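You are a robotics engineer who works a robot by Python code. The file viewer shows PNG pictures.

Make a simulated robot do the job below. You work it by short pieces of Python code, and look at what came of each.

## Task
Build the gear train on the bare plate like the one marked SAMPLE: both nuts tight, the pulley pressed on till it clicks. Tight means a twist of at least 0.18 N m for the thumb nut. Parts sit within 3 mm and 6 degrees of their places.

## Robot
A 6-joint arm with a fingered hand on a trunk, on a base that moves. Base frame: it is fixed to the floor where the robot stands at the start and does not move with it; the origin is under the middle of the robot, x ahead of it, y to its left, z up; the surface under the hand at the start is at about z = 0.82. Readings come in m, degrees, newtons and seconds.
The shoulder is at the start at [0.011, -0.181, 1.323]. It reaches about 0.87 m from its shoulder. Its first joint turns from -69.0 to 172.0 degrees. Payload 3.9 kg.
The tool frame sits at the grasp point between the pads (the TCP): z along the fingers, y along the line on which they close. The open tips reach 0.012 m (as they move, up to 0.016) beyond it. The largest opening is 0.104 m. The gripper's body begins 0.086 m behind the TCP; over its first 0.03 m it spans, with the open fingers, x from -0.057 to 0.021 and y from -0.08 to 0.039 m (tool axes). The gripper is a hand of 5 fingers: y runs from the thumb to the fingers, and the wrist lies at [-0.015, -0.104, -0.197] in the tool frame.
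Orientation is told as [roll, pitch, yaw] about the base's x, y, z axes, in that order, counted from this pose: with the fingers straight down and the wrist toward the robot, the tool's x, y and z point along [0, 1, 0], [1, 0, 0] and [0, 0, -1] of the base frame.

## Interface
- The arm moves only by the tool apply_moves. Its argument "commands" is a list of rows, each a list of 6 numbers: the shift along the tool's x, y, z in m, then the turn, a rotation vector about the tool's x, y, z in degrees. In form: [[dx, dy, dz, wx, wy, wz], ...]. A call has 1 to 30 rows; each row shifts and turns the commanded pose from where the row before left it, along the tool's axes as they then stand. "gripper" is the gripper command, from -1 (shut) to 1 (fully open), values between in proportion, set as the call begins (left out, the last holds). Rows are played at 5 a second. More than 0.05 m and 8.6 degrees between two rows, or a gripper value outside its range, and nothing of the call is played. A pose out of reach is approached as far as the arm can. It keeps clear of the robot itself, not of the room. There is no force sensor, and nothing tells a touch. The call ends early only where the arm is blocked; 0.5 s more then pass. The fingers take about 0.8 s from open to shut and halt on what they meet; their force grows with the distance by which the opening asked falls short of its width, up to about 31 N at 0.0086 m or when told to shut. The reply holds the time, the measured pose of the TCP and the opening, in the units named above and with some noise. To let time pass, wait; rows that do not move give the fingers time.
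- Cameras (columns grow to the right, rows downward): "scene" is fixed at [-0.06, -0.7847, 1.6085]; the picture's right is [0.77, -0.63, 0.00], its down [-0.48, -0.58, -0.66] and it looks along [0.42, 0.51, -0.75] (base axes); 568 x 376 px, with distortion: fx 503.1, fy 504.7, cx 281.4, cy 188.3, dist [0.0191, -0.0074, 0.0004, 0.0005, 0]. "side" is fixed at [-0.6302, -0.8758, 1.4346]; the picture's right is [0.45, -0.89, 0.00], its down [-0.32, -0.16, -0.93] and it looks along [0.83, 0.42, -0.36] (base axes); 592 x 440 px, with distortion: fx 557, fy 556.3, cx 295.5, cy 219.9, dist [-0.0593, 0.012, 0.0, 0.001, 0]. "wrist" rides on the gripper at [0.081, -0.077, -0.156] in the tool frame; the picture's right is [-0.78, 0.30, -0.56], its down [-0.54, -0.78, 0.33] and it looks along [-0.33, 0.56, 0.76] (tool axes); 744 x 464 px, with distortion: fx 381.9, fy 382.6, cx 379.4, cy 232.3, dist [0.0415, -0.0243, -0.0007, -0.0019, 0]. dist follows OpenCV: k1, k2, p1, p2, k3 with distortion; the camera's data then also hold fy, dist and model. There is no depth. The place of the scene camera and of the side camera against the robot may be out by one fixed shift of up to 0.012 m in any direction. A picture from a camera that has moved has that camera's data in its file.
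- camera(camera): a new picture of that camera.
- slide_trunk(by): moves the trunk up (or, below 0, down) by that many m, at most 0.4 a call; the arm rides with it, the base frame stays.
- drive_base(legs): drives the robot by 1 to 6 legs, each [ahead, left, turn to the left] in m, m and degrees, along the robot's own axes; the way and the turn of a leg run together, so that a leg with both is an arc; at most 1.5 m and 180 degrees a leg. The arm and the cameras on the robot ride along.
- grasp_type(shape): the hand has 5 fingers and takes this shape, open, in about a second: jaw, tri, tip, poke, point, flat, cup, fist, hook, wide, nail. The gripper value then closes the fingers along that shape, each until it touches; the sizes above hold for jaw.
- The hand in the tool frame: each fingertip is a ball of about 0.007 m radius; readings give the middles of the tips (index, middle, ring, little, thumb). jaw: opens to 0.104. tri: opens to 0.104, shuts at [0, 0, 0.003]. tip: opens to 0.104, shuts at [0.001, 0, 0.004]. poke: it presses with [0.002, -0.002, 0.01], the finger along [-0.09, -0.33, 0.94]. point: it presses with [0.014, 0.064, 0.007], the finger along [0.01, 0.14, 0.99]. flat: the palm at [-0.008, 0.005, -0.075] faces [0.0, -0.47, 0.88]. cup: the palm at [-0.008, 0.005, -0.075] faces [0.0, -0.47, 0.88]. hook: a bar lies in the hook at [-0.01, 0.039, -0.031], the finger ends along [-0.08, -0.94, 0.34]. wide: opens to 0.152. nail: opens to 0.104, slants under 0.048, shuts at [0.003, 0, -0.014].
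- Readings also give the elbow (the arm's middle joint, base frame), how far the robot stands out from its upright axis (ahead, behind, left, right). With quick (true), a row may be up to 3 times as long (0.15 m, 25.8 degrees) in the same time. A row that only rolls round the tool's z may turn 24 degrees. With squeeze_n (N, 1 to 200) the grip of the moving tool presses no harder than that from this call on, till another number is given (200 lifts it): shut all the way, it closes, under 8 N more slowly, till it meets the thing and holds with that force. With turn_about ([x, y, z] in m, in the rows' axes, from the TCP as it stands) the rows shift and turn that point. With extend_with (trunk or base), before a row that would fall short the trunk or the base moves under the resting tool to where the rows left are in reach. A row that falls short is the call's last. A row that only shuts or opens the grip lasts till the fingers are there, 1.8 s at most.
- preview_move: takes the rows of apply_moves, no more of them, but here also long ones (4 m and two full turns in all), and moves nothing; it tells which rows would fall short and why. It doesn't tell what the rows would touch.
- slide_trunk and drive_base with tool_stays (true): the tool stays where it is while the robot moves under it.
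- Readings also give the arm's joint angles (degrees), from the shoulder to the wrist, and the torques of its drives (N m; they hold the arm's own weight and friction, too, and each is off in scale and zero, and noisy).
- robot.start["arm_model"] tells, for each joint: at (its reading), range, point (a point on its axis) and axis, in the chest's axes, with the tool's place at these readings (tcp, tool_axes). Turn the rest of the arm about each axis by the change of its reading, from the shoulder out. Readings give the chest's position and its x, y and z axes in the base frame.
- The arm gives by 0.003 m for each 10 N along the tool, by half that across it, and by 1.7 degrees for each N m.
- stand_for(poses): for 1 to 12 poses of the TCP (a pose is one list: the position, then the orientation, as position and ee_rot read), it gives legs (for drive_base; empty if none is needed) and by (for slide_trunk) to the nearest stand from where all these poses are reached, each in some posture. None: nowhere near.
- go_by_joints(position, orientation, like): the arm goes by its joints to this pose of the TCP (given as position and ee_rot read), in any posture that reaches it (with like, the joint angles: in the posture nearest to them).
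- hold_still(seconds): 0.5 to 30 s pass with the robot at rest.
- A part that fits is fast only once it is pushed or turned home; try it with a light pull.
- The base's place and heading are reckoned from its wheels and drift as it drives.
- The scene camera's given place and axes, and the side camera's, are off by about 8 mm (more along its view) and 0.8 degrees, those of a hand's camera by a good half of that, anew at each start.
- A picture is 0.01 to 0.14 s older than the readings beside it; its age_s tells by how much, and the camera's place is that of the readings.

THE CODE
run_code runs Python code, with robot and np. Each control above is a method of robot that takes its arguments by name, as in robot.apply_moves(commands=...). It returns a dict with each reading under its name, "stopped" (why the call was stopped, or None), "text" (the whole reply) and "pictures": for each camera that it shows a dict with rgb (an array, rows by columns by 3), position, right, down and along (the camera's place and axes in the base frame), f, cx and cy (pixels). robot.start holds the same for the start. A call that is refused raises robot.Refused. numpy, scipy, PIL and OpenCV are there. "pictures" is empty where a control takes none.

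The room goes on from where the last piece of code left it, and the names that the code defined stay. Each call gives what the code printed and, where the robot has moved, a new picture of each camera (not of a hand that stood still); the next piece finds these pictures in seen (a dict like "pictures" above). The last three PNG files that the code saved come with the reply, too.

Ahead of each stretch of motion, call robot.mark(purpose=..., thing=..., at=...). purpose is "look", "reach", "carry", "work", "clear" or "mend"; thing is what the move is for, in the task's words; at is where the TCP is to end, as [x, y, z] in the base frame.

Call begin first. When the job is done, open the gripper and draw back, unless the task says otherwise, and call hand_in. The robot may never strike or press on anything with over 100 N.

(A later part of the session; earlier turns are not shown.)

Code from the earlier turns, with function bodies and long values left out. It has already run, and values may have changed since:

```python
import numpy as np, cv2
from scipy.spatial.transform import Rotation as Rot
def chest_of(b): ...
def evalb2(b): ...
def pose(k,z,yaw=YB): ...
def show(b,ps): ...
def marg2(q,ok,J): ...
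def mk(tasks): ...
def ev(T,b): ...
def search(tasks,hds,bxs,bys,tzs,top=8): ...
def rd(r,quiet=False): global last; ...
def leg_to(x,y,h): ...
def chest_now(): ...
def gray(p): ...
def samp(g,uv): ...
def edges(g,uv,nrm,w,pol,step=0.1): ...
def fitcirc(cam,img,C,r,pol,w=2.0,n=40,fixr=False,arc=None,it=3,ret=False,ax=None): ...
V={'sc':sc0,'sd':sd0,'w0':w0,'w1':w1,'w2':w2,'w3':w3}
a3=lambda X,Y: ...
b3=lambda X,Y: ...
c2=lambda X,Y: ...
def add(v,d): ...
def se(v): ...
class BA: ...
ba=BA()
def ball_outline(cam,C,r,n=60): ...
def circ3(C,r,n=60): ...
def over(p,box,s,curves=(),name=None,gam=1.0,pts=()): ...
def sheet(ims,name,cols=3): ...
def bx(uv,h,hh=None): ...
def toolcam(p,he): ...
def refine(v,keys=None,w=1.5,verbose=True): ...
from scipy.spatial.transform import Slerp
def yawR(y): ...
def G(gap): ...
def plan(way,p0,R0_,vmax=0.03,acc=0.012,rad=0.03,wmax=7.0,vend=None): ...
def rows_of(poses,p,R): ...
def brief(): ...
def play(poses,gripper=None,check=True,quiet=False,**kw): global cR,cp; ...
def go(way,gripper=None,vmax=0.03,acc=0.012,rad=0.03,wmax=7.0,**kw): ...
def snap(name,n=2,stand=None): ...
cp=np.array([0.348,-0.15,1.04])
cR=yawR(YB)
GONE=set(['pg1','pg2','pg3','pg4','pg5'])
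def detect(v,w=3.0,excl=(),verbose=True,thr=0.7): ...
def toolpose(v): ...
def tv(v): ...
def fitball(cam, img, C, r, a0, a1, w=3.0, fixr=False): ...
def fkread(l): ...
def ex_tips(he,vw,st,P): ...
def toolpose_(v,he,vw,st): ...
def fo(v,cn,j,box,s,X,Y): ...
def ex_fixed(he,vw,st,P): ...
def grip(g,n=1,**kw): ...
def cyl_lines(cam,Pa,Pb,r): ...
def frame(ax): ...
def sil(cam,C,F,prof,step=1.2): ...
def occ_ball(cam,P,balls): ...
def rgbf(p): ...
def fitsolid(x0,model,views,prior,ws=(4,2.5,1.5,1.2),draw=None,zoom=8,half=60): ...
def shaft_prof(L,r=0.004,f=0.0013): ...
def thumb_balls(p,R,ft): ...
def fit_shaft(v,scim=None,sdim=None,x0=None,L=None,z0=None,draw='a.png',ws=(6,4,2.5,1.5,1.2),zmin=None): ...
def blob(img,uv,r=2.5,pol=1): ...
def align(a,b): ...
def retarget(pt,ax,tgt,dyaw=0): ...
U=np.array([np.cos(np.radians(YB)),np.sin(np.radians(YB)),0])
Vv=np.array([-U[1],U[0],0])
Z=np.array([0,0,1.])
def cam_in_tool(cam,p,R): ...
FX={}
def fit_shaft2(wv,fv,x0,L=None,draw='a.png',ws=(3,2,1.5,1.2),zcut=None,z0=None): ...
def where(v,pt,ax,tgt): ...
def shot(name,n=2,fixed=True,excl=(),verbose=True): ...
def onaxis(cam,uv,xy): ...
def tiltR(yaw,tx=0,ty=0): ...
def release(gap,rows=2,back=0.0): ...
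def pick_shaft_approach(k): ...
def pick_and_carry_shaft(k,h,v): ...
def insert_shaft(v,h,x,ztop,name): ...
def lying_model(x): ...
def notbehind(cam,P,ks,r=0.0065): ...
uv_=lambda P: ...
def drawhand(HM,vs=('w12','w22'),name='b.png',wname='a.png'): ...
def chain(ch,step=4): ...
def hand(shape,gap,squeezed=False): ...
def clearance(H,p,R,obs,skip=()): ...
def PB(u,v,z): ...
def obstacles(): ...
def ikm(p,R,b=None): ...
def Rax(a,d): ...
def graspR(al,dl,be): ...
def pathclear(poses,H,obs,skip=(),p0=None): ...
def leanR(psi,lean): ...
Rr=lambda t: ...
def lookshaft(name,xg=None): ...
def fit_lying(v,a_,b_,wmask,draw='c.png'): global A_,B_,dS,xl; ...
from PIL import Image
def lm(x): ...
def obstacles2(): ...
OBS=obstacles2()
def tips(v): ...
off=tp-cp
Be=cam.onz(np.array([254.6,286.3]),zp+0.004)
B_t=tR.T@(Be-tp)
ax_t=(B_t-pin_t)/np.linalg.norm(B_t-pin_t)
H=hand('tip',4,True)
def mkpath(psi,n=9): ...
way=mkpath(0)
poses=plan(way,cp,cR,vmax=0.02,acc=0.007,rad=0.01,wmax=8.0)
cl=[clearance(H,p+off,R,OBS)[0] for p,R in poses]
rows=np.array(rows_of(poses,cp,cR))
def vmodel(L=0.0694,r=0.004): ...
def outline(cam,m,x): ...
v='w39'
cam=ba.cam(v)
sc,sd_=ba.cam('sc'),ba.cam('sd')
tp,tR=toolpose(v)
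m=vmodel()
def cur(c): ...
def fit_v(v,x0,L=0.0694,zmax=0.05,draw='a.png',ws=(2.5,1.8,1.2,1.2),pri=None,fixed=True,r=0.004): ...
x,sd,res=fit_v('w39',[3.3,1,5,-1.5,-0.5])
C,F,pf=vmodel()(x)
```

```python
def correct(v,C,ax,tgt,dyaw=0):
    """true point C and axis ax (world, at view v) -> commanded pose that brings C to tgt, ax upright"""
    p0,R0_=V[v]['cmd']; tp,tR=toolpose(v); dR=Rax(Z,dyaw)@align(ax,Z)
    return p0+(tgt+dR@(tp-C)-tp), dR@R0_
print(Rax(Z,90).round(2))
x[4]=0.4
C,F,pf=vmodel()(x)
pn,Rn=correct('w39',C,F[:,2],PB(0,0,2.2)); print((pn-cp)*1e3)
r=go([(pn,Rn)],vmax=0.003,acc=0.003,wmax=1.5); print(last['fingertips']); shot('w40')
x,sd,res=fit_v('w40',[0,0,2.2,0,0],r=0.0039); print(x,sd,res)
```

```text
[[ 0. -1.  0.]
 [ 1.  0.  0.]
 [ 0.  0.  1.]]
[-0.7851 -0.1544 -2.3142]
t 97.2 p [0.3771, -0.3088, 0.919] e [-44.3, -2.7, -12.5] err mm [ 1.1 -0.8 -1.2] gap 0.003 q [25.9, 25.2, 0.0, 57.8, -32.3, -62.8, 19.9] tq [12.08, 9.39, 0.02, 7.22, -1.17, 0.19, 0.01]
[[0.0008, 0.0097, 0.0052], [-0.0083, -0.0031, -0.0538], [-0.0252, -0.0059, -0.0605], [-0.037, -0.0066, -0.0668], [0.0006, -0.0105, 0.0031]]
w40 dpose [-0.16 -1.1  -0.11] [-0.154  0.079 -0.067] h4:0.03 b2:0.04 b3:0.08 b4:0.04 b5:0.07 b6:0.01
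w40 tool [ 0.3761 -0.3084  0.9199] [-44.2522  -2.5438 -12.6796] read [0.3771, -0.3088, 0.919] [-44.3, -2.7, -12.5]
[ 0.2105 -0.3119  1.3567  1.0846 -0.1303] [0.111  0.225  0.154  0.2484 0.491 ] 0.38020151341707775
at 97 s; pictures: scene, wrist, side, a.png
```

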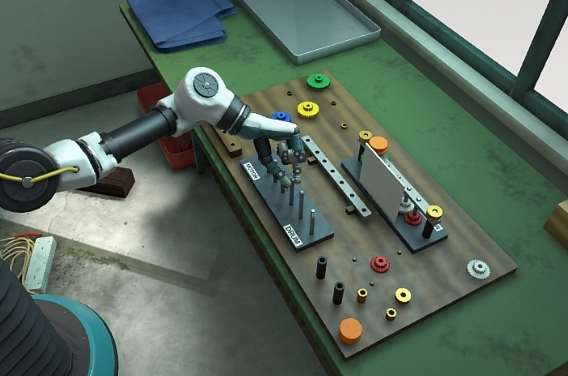

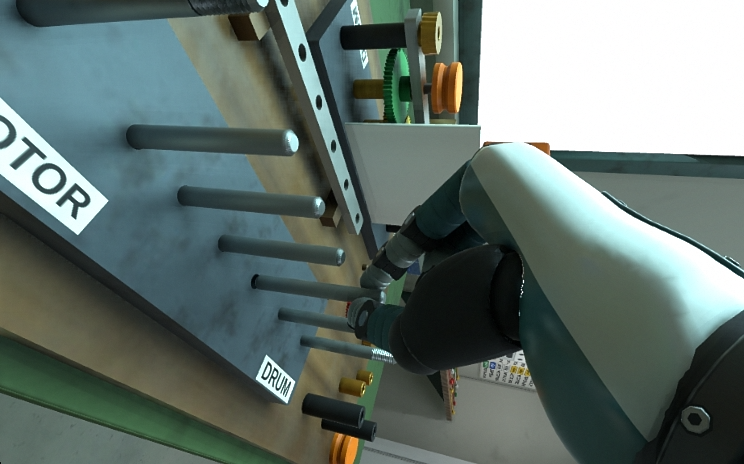

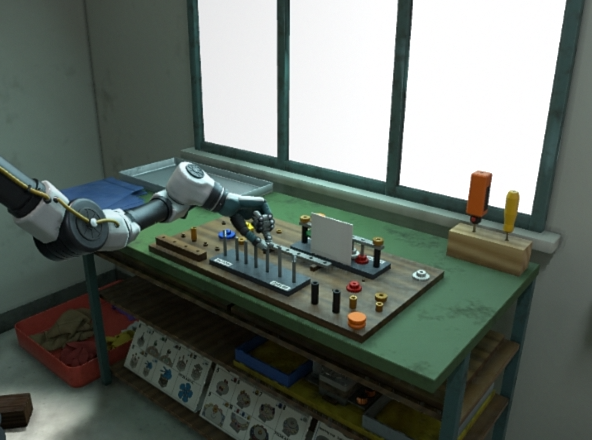

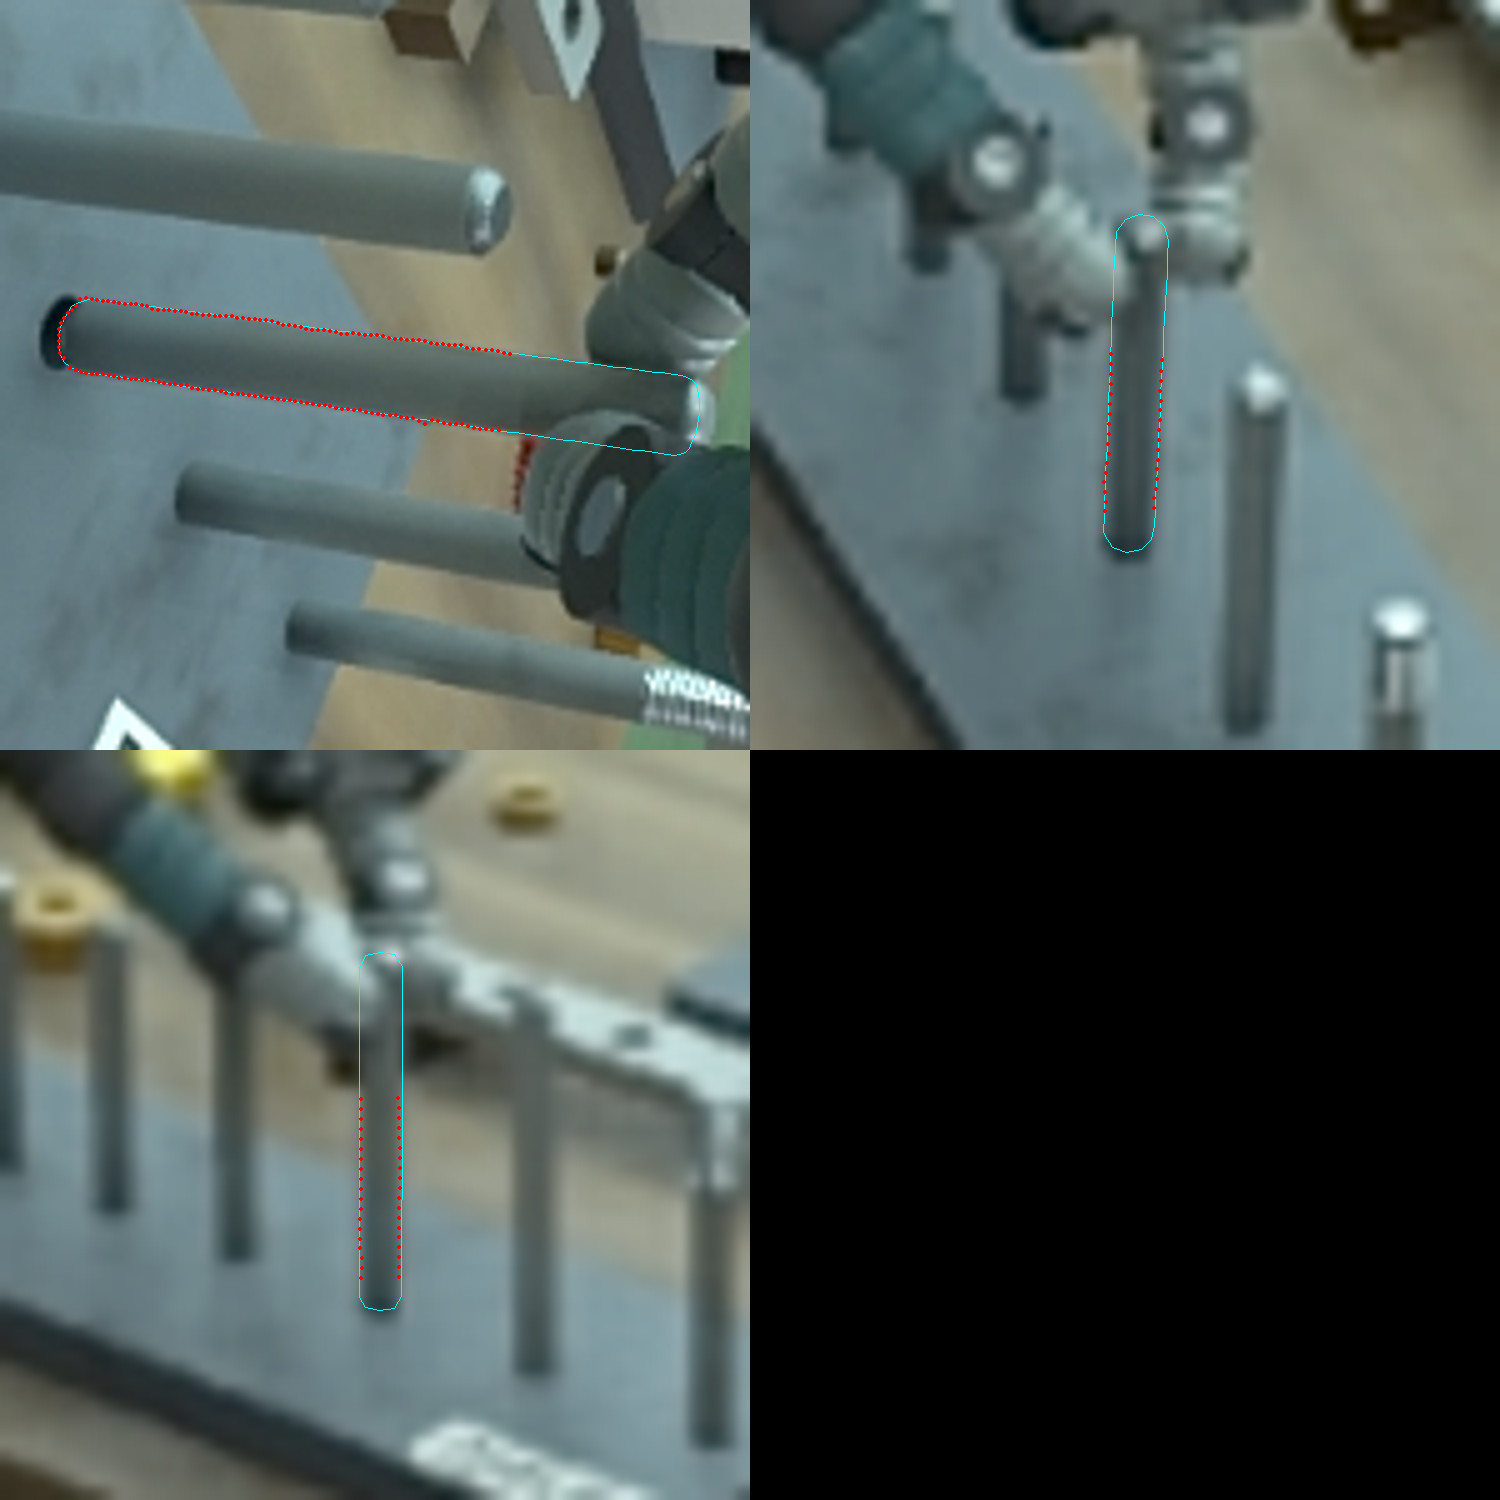

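```python
GONE.add('h4')
robot.mark(purpose='work',thing='shaft',at=[float(x) for x in cp-0.013*Z])
r=go([(cp-0.006*Z-0.0002*U+0.0002*Vv,cR)],vmax=0.002,acc=0.002); print(last['fingertips']); shot('w41')
cam=ba.cam('w41')
over(V['w41'],(200,230,400,345),7,[(cam.proj(circ3(ba.P['h4'],0.004)),'yellow'),(outline(cam,vmodel(0.0694),[0,0,-4,0,0]),'red')],'a.png',gam=0.6)
```

```text
t 98.2 p [0.3755, -0.3075, 0.9151] e [-44.3, -2.7, -12.6] err mm [-0.3  0.2  0.9] gap 0.0031 q [25.8, 25.0, 0.0, 57.1, -32.8, -62.2, 20.6] tq [13.03, 8.27, 0.09, 7.35, -1.29, 0.29, 0.0]
[[0.0001, 0.0085, 0.0037], [-0.0083, -0.0031, -0.0538], [-0.0252, -0.0059, -0.0605], [-0.037, -0.0066, -0.0668], [0.0006, -0.0105, 0.0031]]
w41 dpose [-1.51 -0.34 -0.63] [ 0.06   0.092 -0.056] b2:0.06 b3:0.04 b4:0.03 b5:0.13 b6:0.10
w41 tool [ 0.3755 -0.3077  0.9151] [-44.261   -2.5741 -12.6714] read [0.3755, -0.3075, 0.9151] [-44.3, -2.7, -12.6]
at 98 s; pictures: scene, wrist, side, a.png
```

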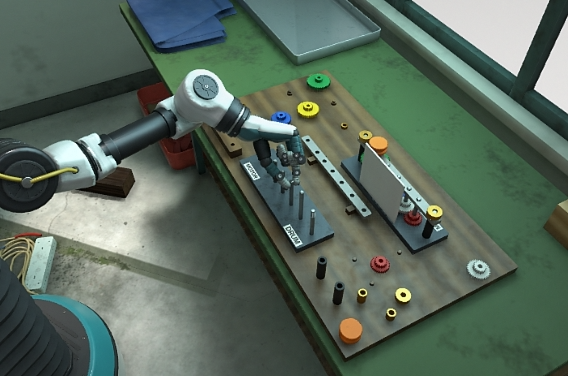

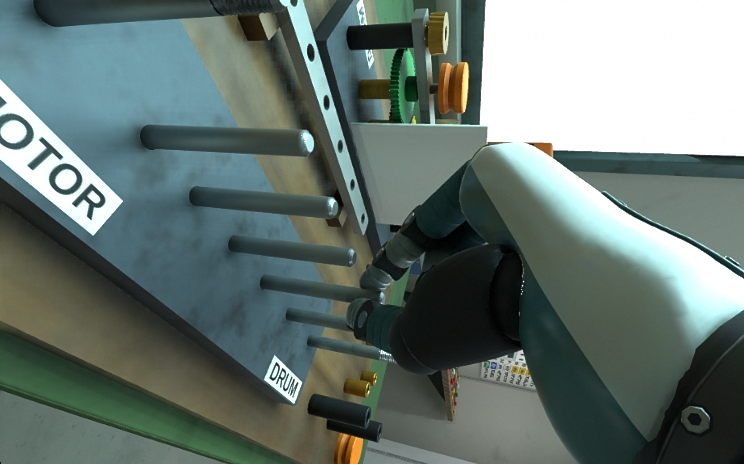

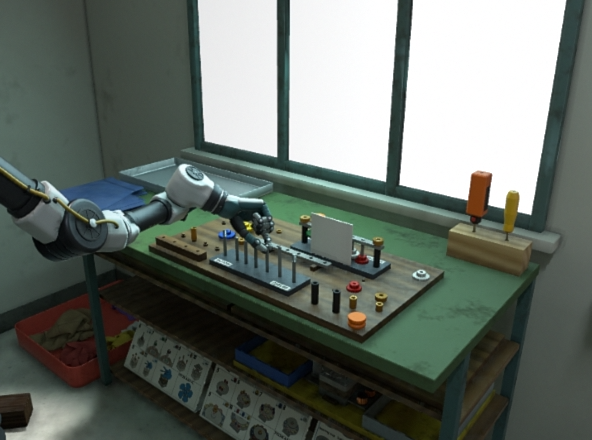

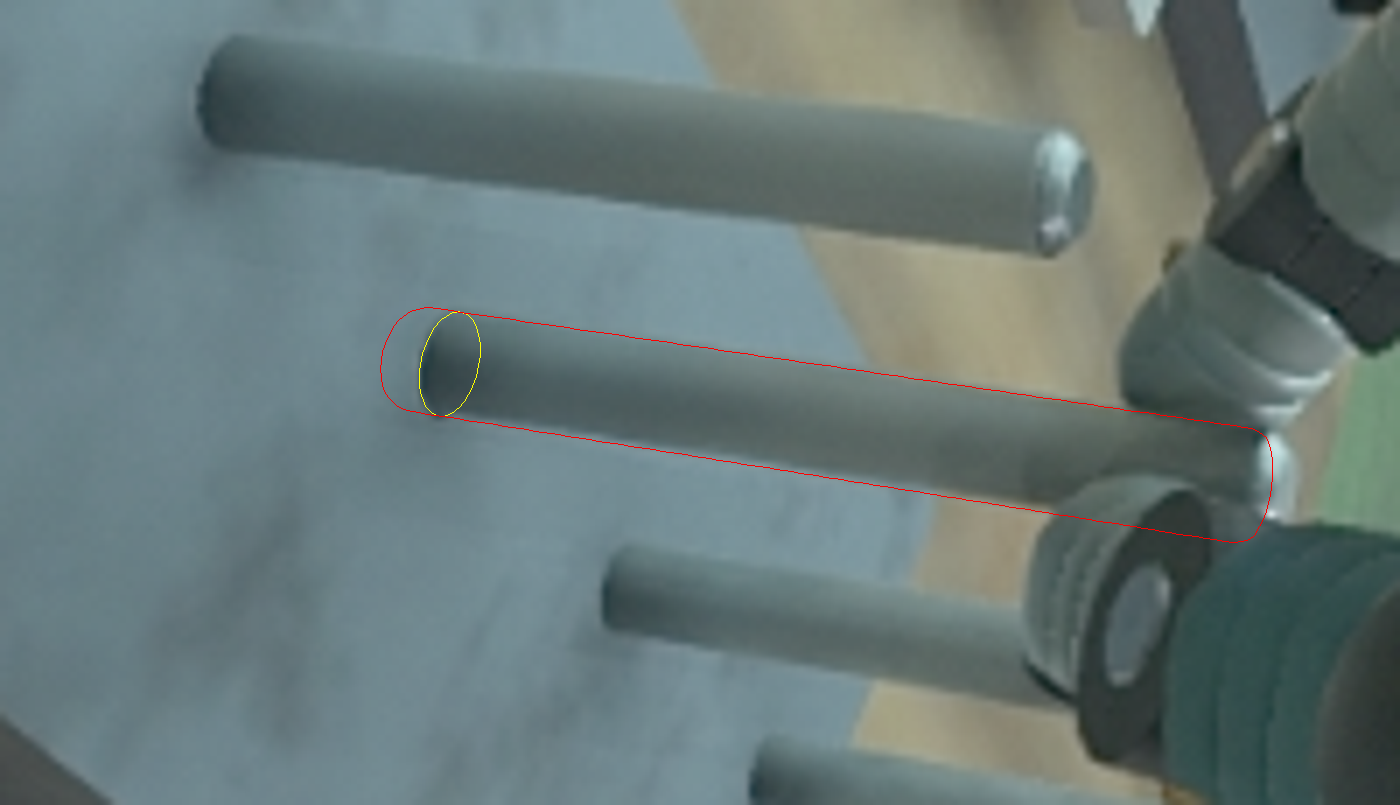

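```python
r=go([(cp-0.0105*Z,cR)],vmax=0.003,acc=0.002); print(last['fingertips']); shot('w42')
cam=ba.cam('w42')
over(V['w42'],(210,230,410,345),7,[(cam.proj(circ3(ba.P['h4'],0.004)),'yellow')]+[(outline(cam,vmodel(0.059),list(uv_(ba.P[k]))+[0,0]),'red') for k in ('h3','h4')],'a.png',gam=0.6)
```

```text
t 99.7 p [0.3763, -0.3077, 0.9059] e [-44.3, -2.9, -12.6] err mm [0.5 0.  2.2] gap 0.0016 q [26.0, 24.6, 0.0, 54.9, -34.0, -60.5, 22.1] tq [11.14, 6.91, 0.15, 5.98, -0.51, 0.2, 0.02]
[[0.0015, 0.0083, 0.0051], [-0.0083, -0.0031, -0.0538], [-0.0253, -0.0062, -0.0622], [-0.037, -0.0066, -0.0668], [0.0003, -0.0101, 0.0025]]
w42 dpose [-0.74 -0.49  0.07] [-0.053  0.027 -0.1  ] b2:0.04 b3:0.04 b4:0.10 b5:0.12 b6:0.03
w42 tool [ 0.3753 -0.3079  0.906 ] [-44.2899  -2.8125 -12.645 ] read [0.3763, -0.3077, 0.9059] [-44.3, -2.9, -12.6]
at 100 s; pictures: scene, wrist, side, a.png
```

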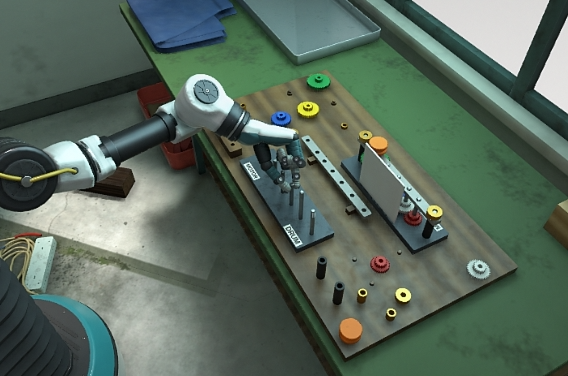

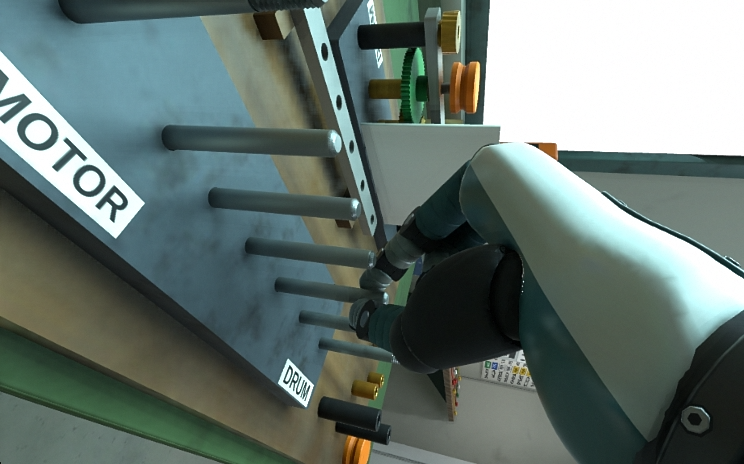

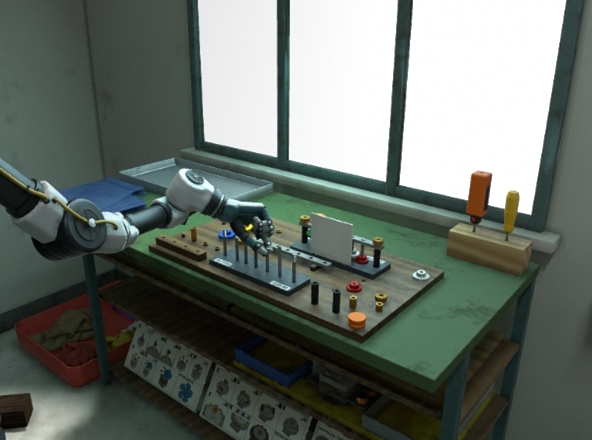

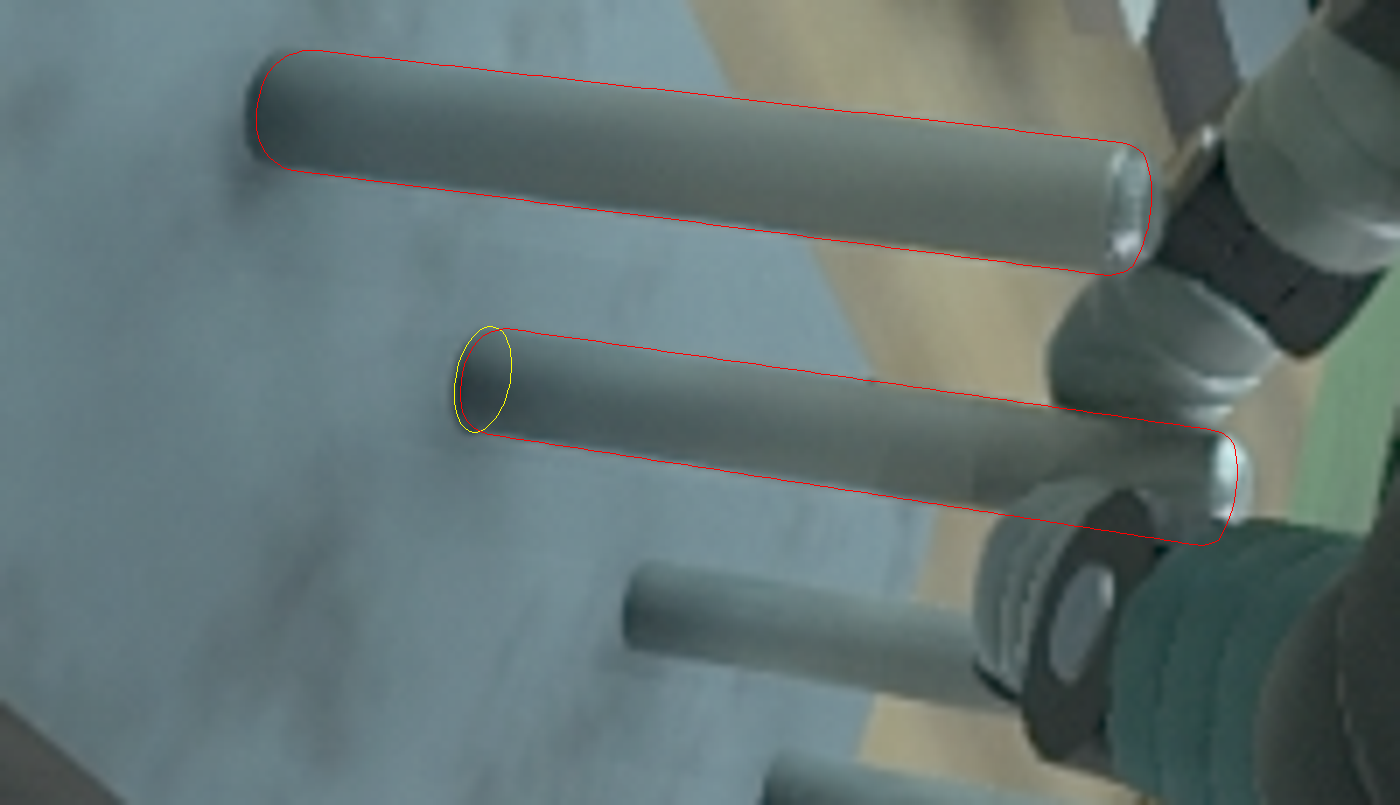

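```python
def best_views(P,n=4,names=None):
    o=[]
    for v in (names or V):
        if v in ('sc','sd'): continue
        c=ba.cam(v); q=(P-c.t)@c.R
        if q[2]<0.05: continue
        uv=c.proj(P)
        if 35<uv[0]<710 and 35<uv[1]<430: o.append((round(float(np.linalg.norm(q)),3),v,np.round(uv),round(float(np.degrees(np.arcsin((c.t-P)[2]/np.linalg.norm(q)))))))
    return sorted(o,key=lambda t:t[0])[:n]
for k in ['red','white','blue','yellow','green','sp1','sp4','nutA','pul']: print(k,[(a,b,d) for a,b,c,d in best_views(ba.P[k],12)])
ims=[]
for k,v in [('red','w38'),('white','w38'),('pul','w38'),('nutB','w38'),('sp3','w38'),('slA','w38')]:
    ims.append(over(V[v],bx(ba.cam(v).proj(ba.P[k]-0.008*Z),32),8,gam=0.7))
sheet(ims,'a.png',3)
Image.fromarray(np.clip(255*(rgbf(V['w40'])/255)**0.6,0,255).astype(np.uint8)).crop((290,0,490,140)).resize((1400,980),Image.BICUBIC).rotate(90,expand=True).save('b.png')
Image.fromarray(np.clip(255*(rgbf(V['w27'])/255)**0.7,0,255).astype(np.uint8)).resize((1488,928),Image.BICUBIC).save('c.png')
```

```text
red [(0.316, 'w34', 33), (0.329, 'w33', 31), (0.333, 'w37', 30), (0.333, 'w38', 30), (0.334, 'w32', 31), (0.337, 'w35', 30), (0.337, 'w36', 30), (0.339, 'w31', 34), (0.353, 'w28', 16), (0.354, 'w27', 16), (0.355, 'w29', 17), (0.355, 'w30', 17)]
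white [(0.439, 'w0', 55), (0.508, 'w1', 45), (0.512, 'w23', 22), (0.513, 'w24', 23), (0.513, 'w25', 23), (0.516, 'w28', 11), (0.517, 'w22', 25), (0.517, 'w29', 11), (0.518, 'w26', 13), (0.518, 'w27', 11), (0.518, 'w30', 12), (0.533, 'w20b', 20)]
blue [(0.218, 'w42', 27), (0.224, 'w39', 30), (0.271, 'w13', 43), (0.274, 'w12', 44), (0.281, 'w11', 45), (0.287, 'w9', 41), (0.288, 'w8', 41), (0.289, 'w5', 40), (0.289, 'w6', 40), (0.289, 'w7', 41), (0.299, 'w15', 45), (0.302, 'w14', 38)]
yellow [(0.343, 'w8', 33), (0.343, 'w9', 33), (0.345, 'w5', 33), (0.345, 'w6', 33), (0.345, 'w7', 33), (0.35, 'w33', 29), (0.357, 'w14', 31), (0.363, 'w34', 28), (0.366, 'w10', 39), (0.368, 'w4', 39), (0.369, 'w18', 29), (0.379, 'w37', 26)]
green [(0.415, 'w18', 26), (0.424, 'w21', 25), (0.544, 'w2', 42)]
sp1 [(0.367, 'w13', 33), (0.369, 'w12', 33), (0.369, 'w17', 32), (0.372, 'w16', 33), (0.375, 'w11', 34), (0.382, 'w15', 36), (0.387, 'w19', 36), (0.396, 'w23', 32), (0.398, 'w24', 32), (0.398, 'w25', 32), (0.405, 'w22', 35), (0.407, 'w9', 30)]
sp4 [(0.225, 'w8', 50), (0.225, 'w9', 50), (0.226, 'w5', 49), (0.226, 'w6', 49), (0.226, 'w7', 49), (0.23, 'w14', 47), (0.238, 'w18', 43), (0.257, 'w10', 56), (0.258, 'w4', 56), (0.258, 'w21', 40), (0.367, 'w3', 60), (0.4, 'w2', 60)]
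nutA [(0.27, 'w13', 46), (0.273, 'w12', 46), (0.274, 'w17', 44), (0.278, 'w16', 45), (0.278, 'w20b', 43), (0.281, 'w11', 47), (0.282, 'w20', 44), (0.293, 'w15', 49), (0.3, 'w19', 47), (0.305, 'w9', 40), (0.306, 'w8', 40), (0.307, 'w5', 40)]
pul [(0.356, 'w34', 29), (0.364, 'w37', 28), (0.364, 'w38', 28), (0.368, 'w35', 28), (0.368, 'w36', 28), (0.373, 'w33', 28), (0.392, 'w31', 29)]
at 100 s; pictures: a.png, b.png, c.png
```

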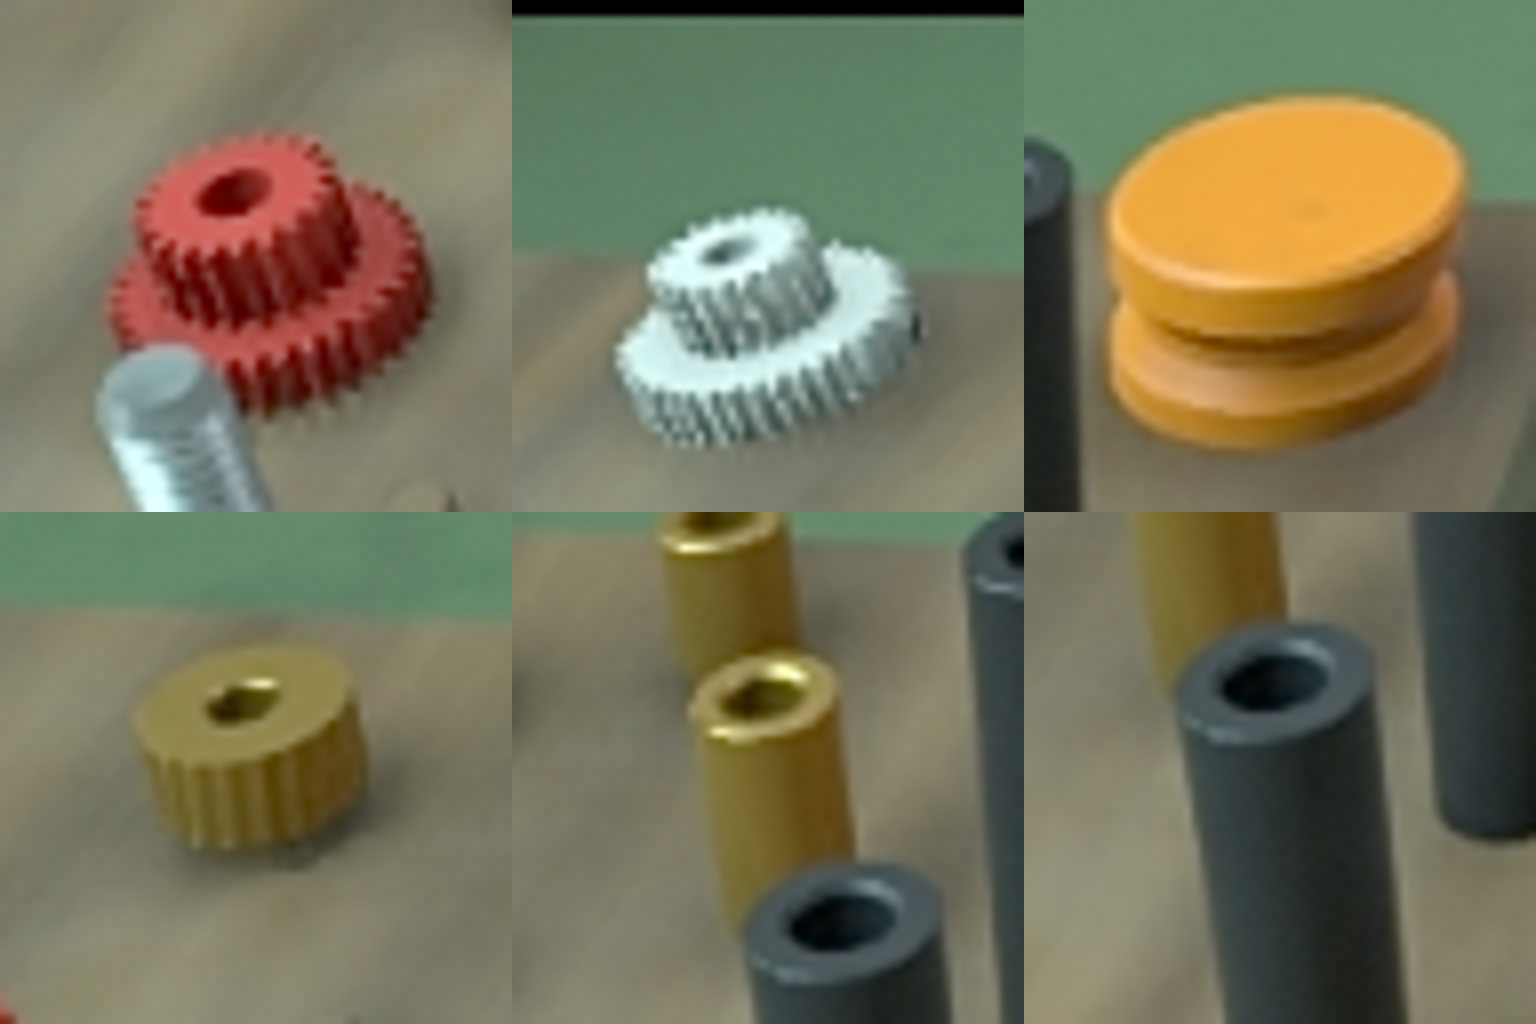

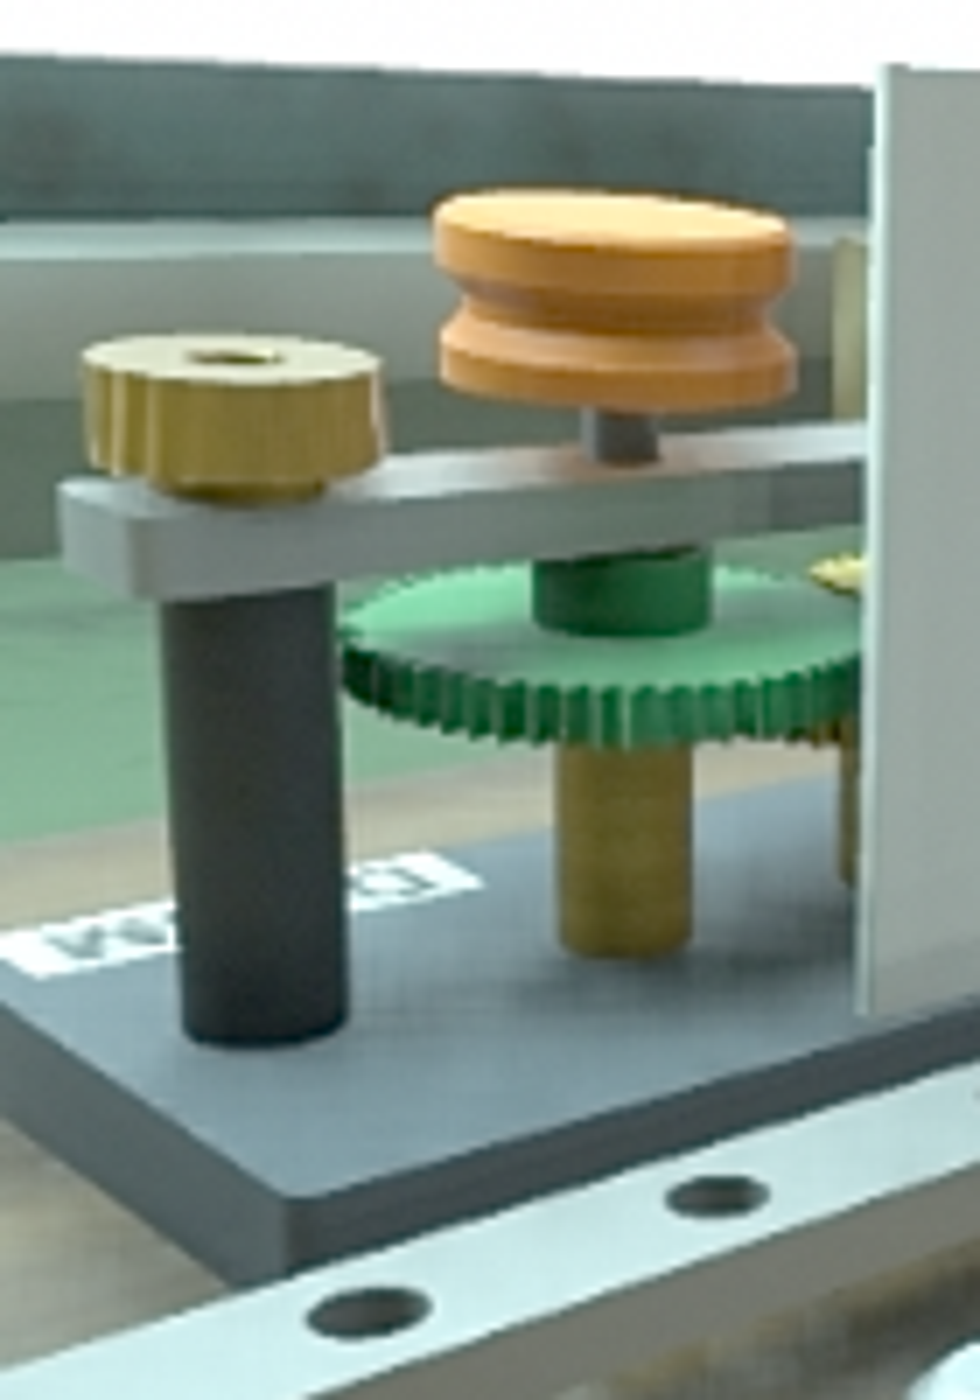

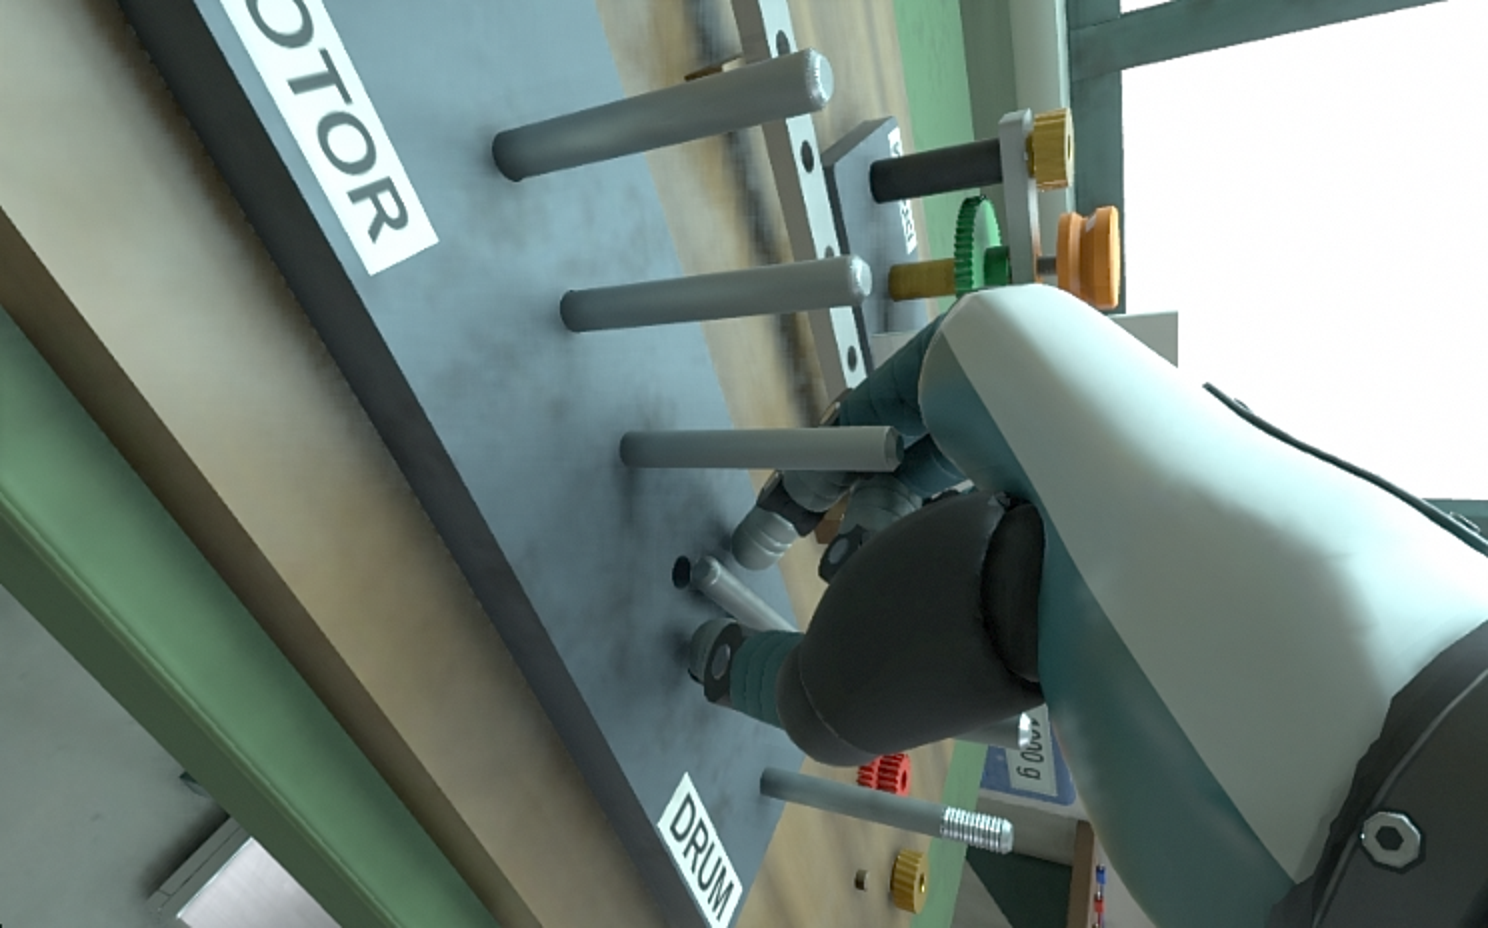

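```python
def ring(cam,P,dz,r): return cam.proj(circ3(P+dz*1e-3*Z,r*1e-3))
ims=[]
for k,v,rw,h in [('red','w38',17,30),('white','w38',20,30),('blue','w13',23,45),('yellow','w8',26,45),('green','w18',29,45),('blue','w42',23,55)]:
    c=ba.cam(v); P=ba.P[k]
    ims.append(over(V[v],bx(c.proj(P-0.008*Z),h),256/h,[(ring(c,P,0,11),'cyan'),(ring(c,P,0,4.2),'cyan'),(ring(c,P,-10,rw),'magenta'),(ring(c,P,-16,rw),'lime')],gam=0.7))
sheet(ims,'a.png',3)
ims=[]
for k,v,rr,hh,h in [('sp1','w13',7,8,20),('sp2','w38',7,16,25),('sp3','w38',7,24,25),('sp4','w8',7,32,45),('slA','w38',8,49,45),('nutA','w13',13,10,32)]:
    c=ba.cam(v); P=ba.P[k]
    ims.append(over(V[v],bx(c.proj(P-hh*0.0005*Z),h),256/h,[(ring(c,P,0,rr),'cyan'),(ring(c,P,0,4.2),'cyan'),(ring(c,P,-hh,rr),'magenta')],gam=0.7))
sheet(ims,'b.png',3)
```

```text
at 100 s; pictures: a.png, b.png
```

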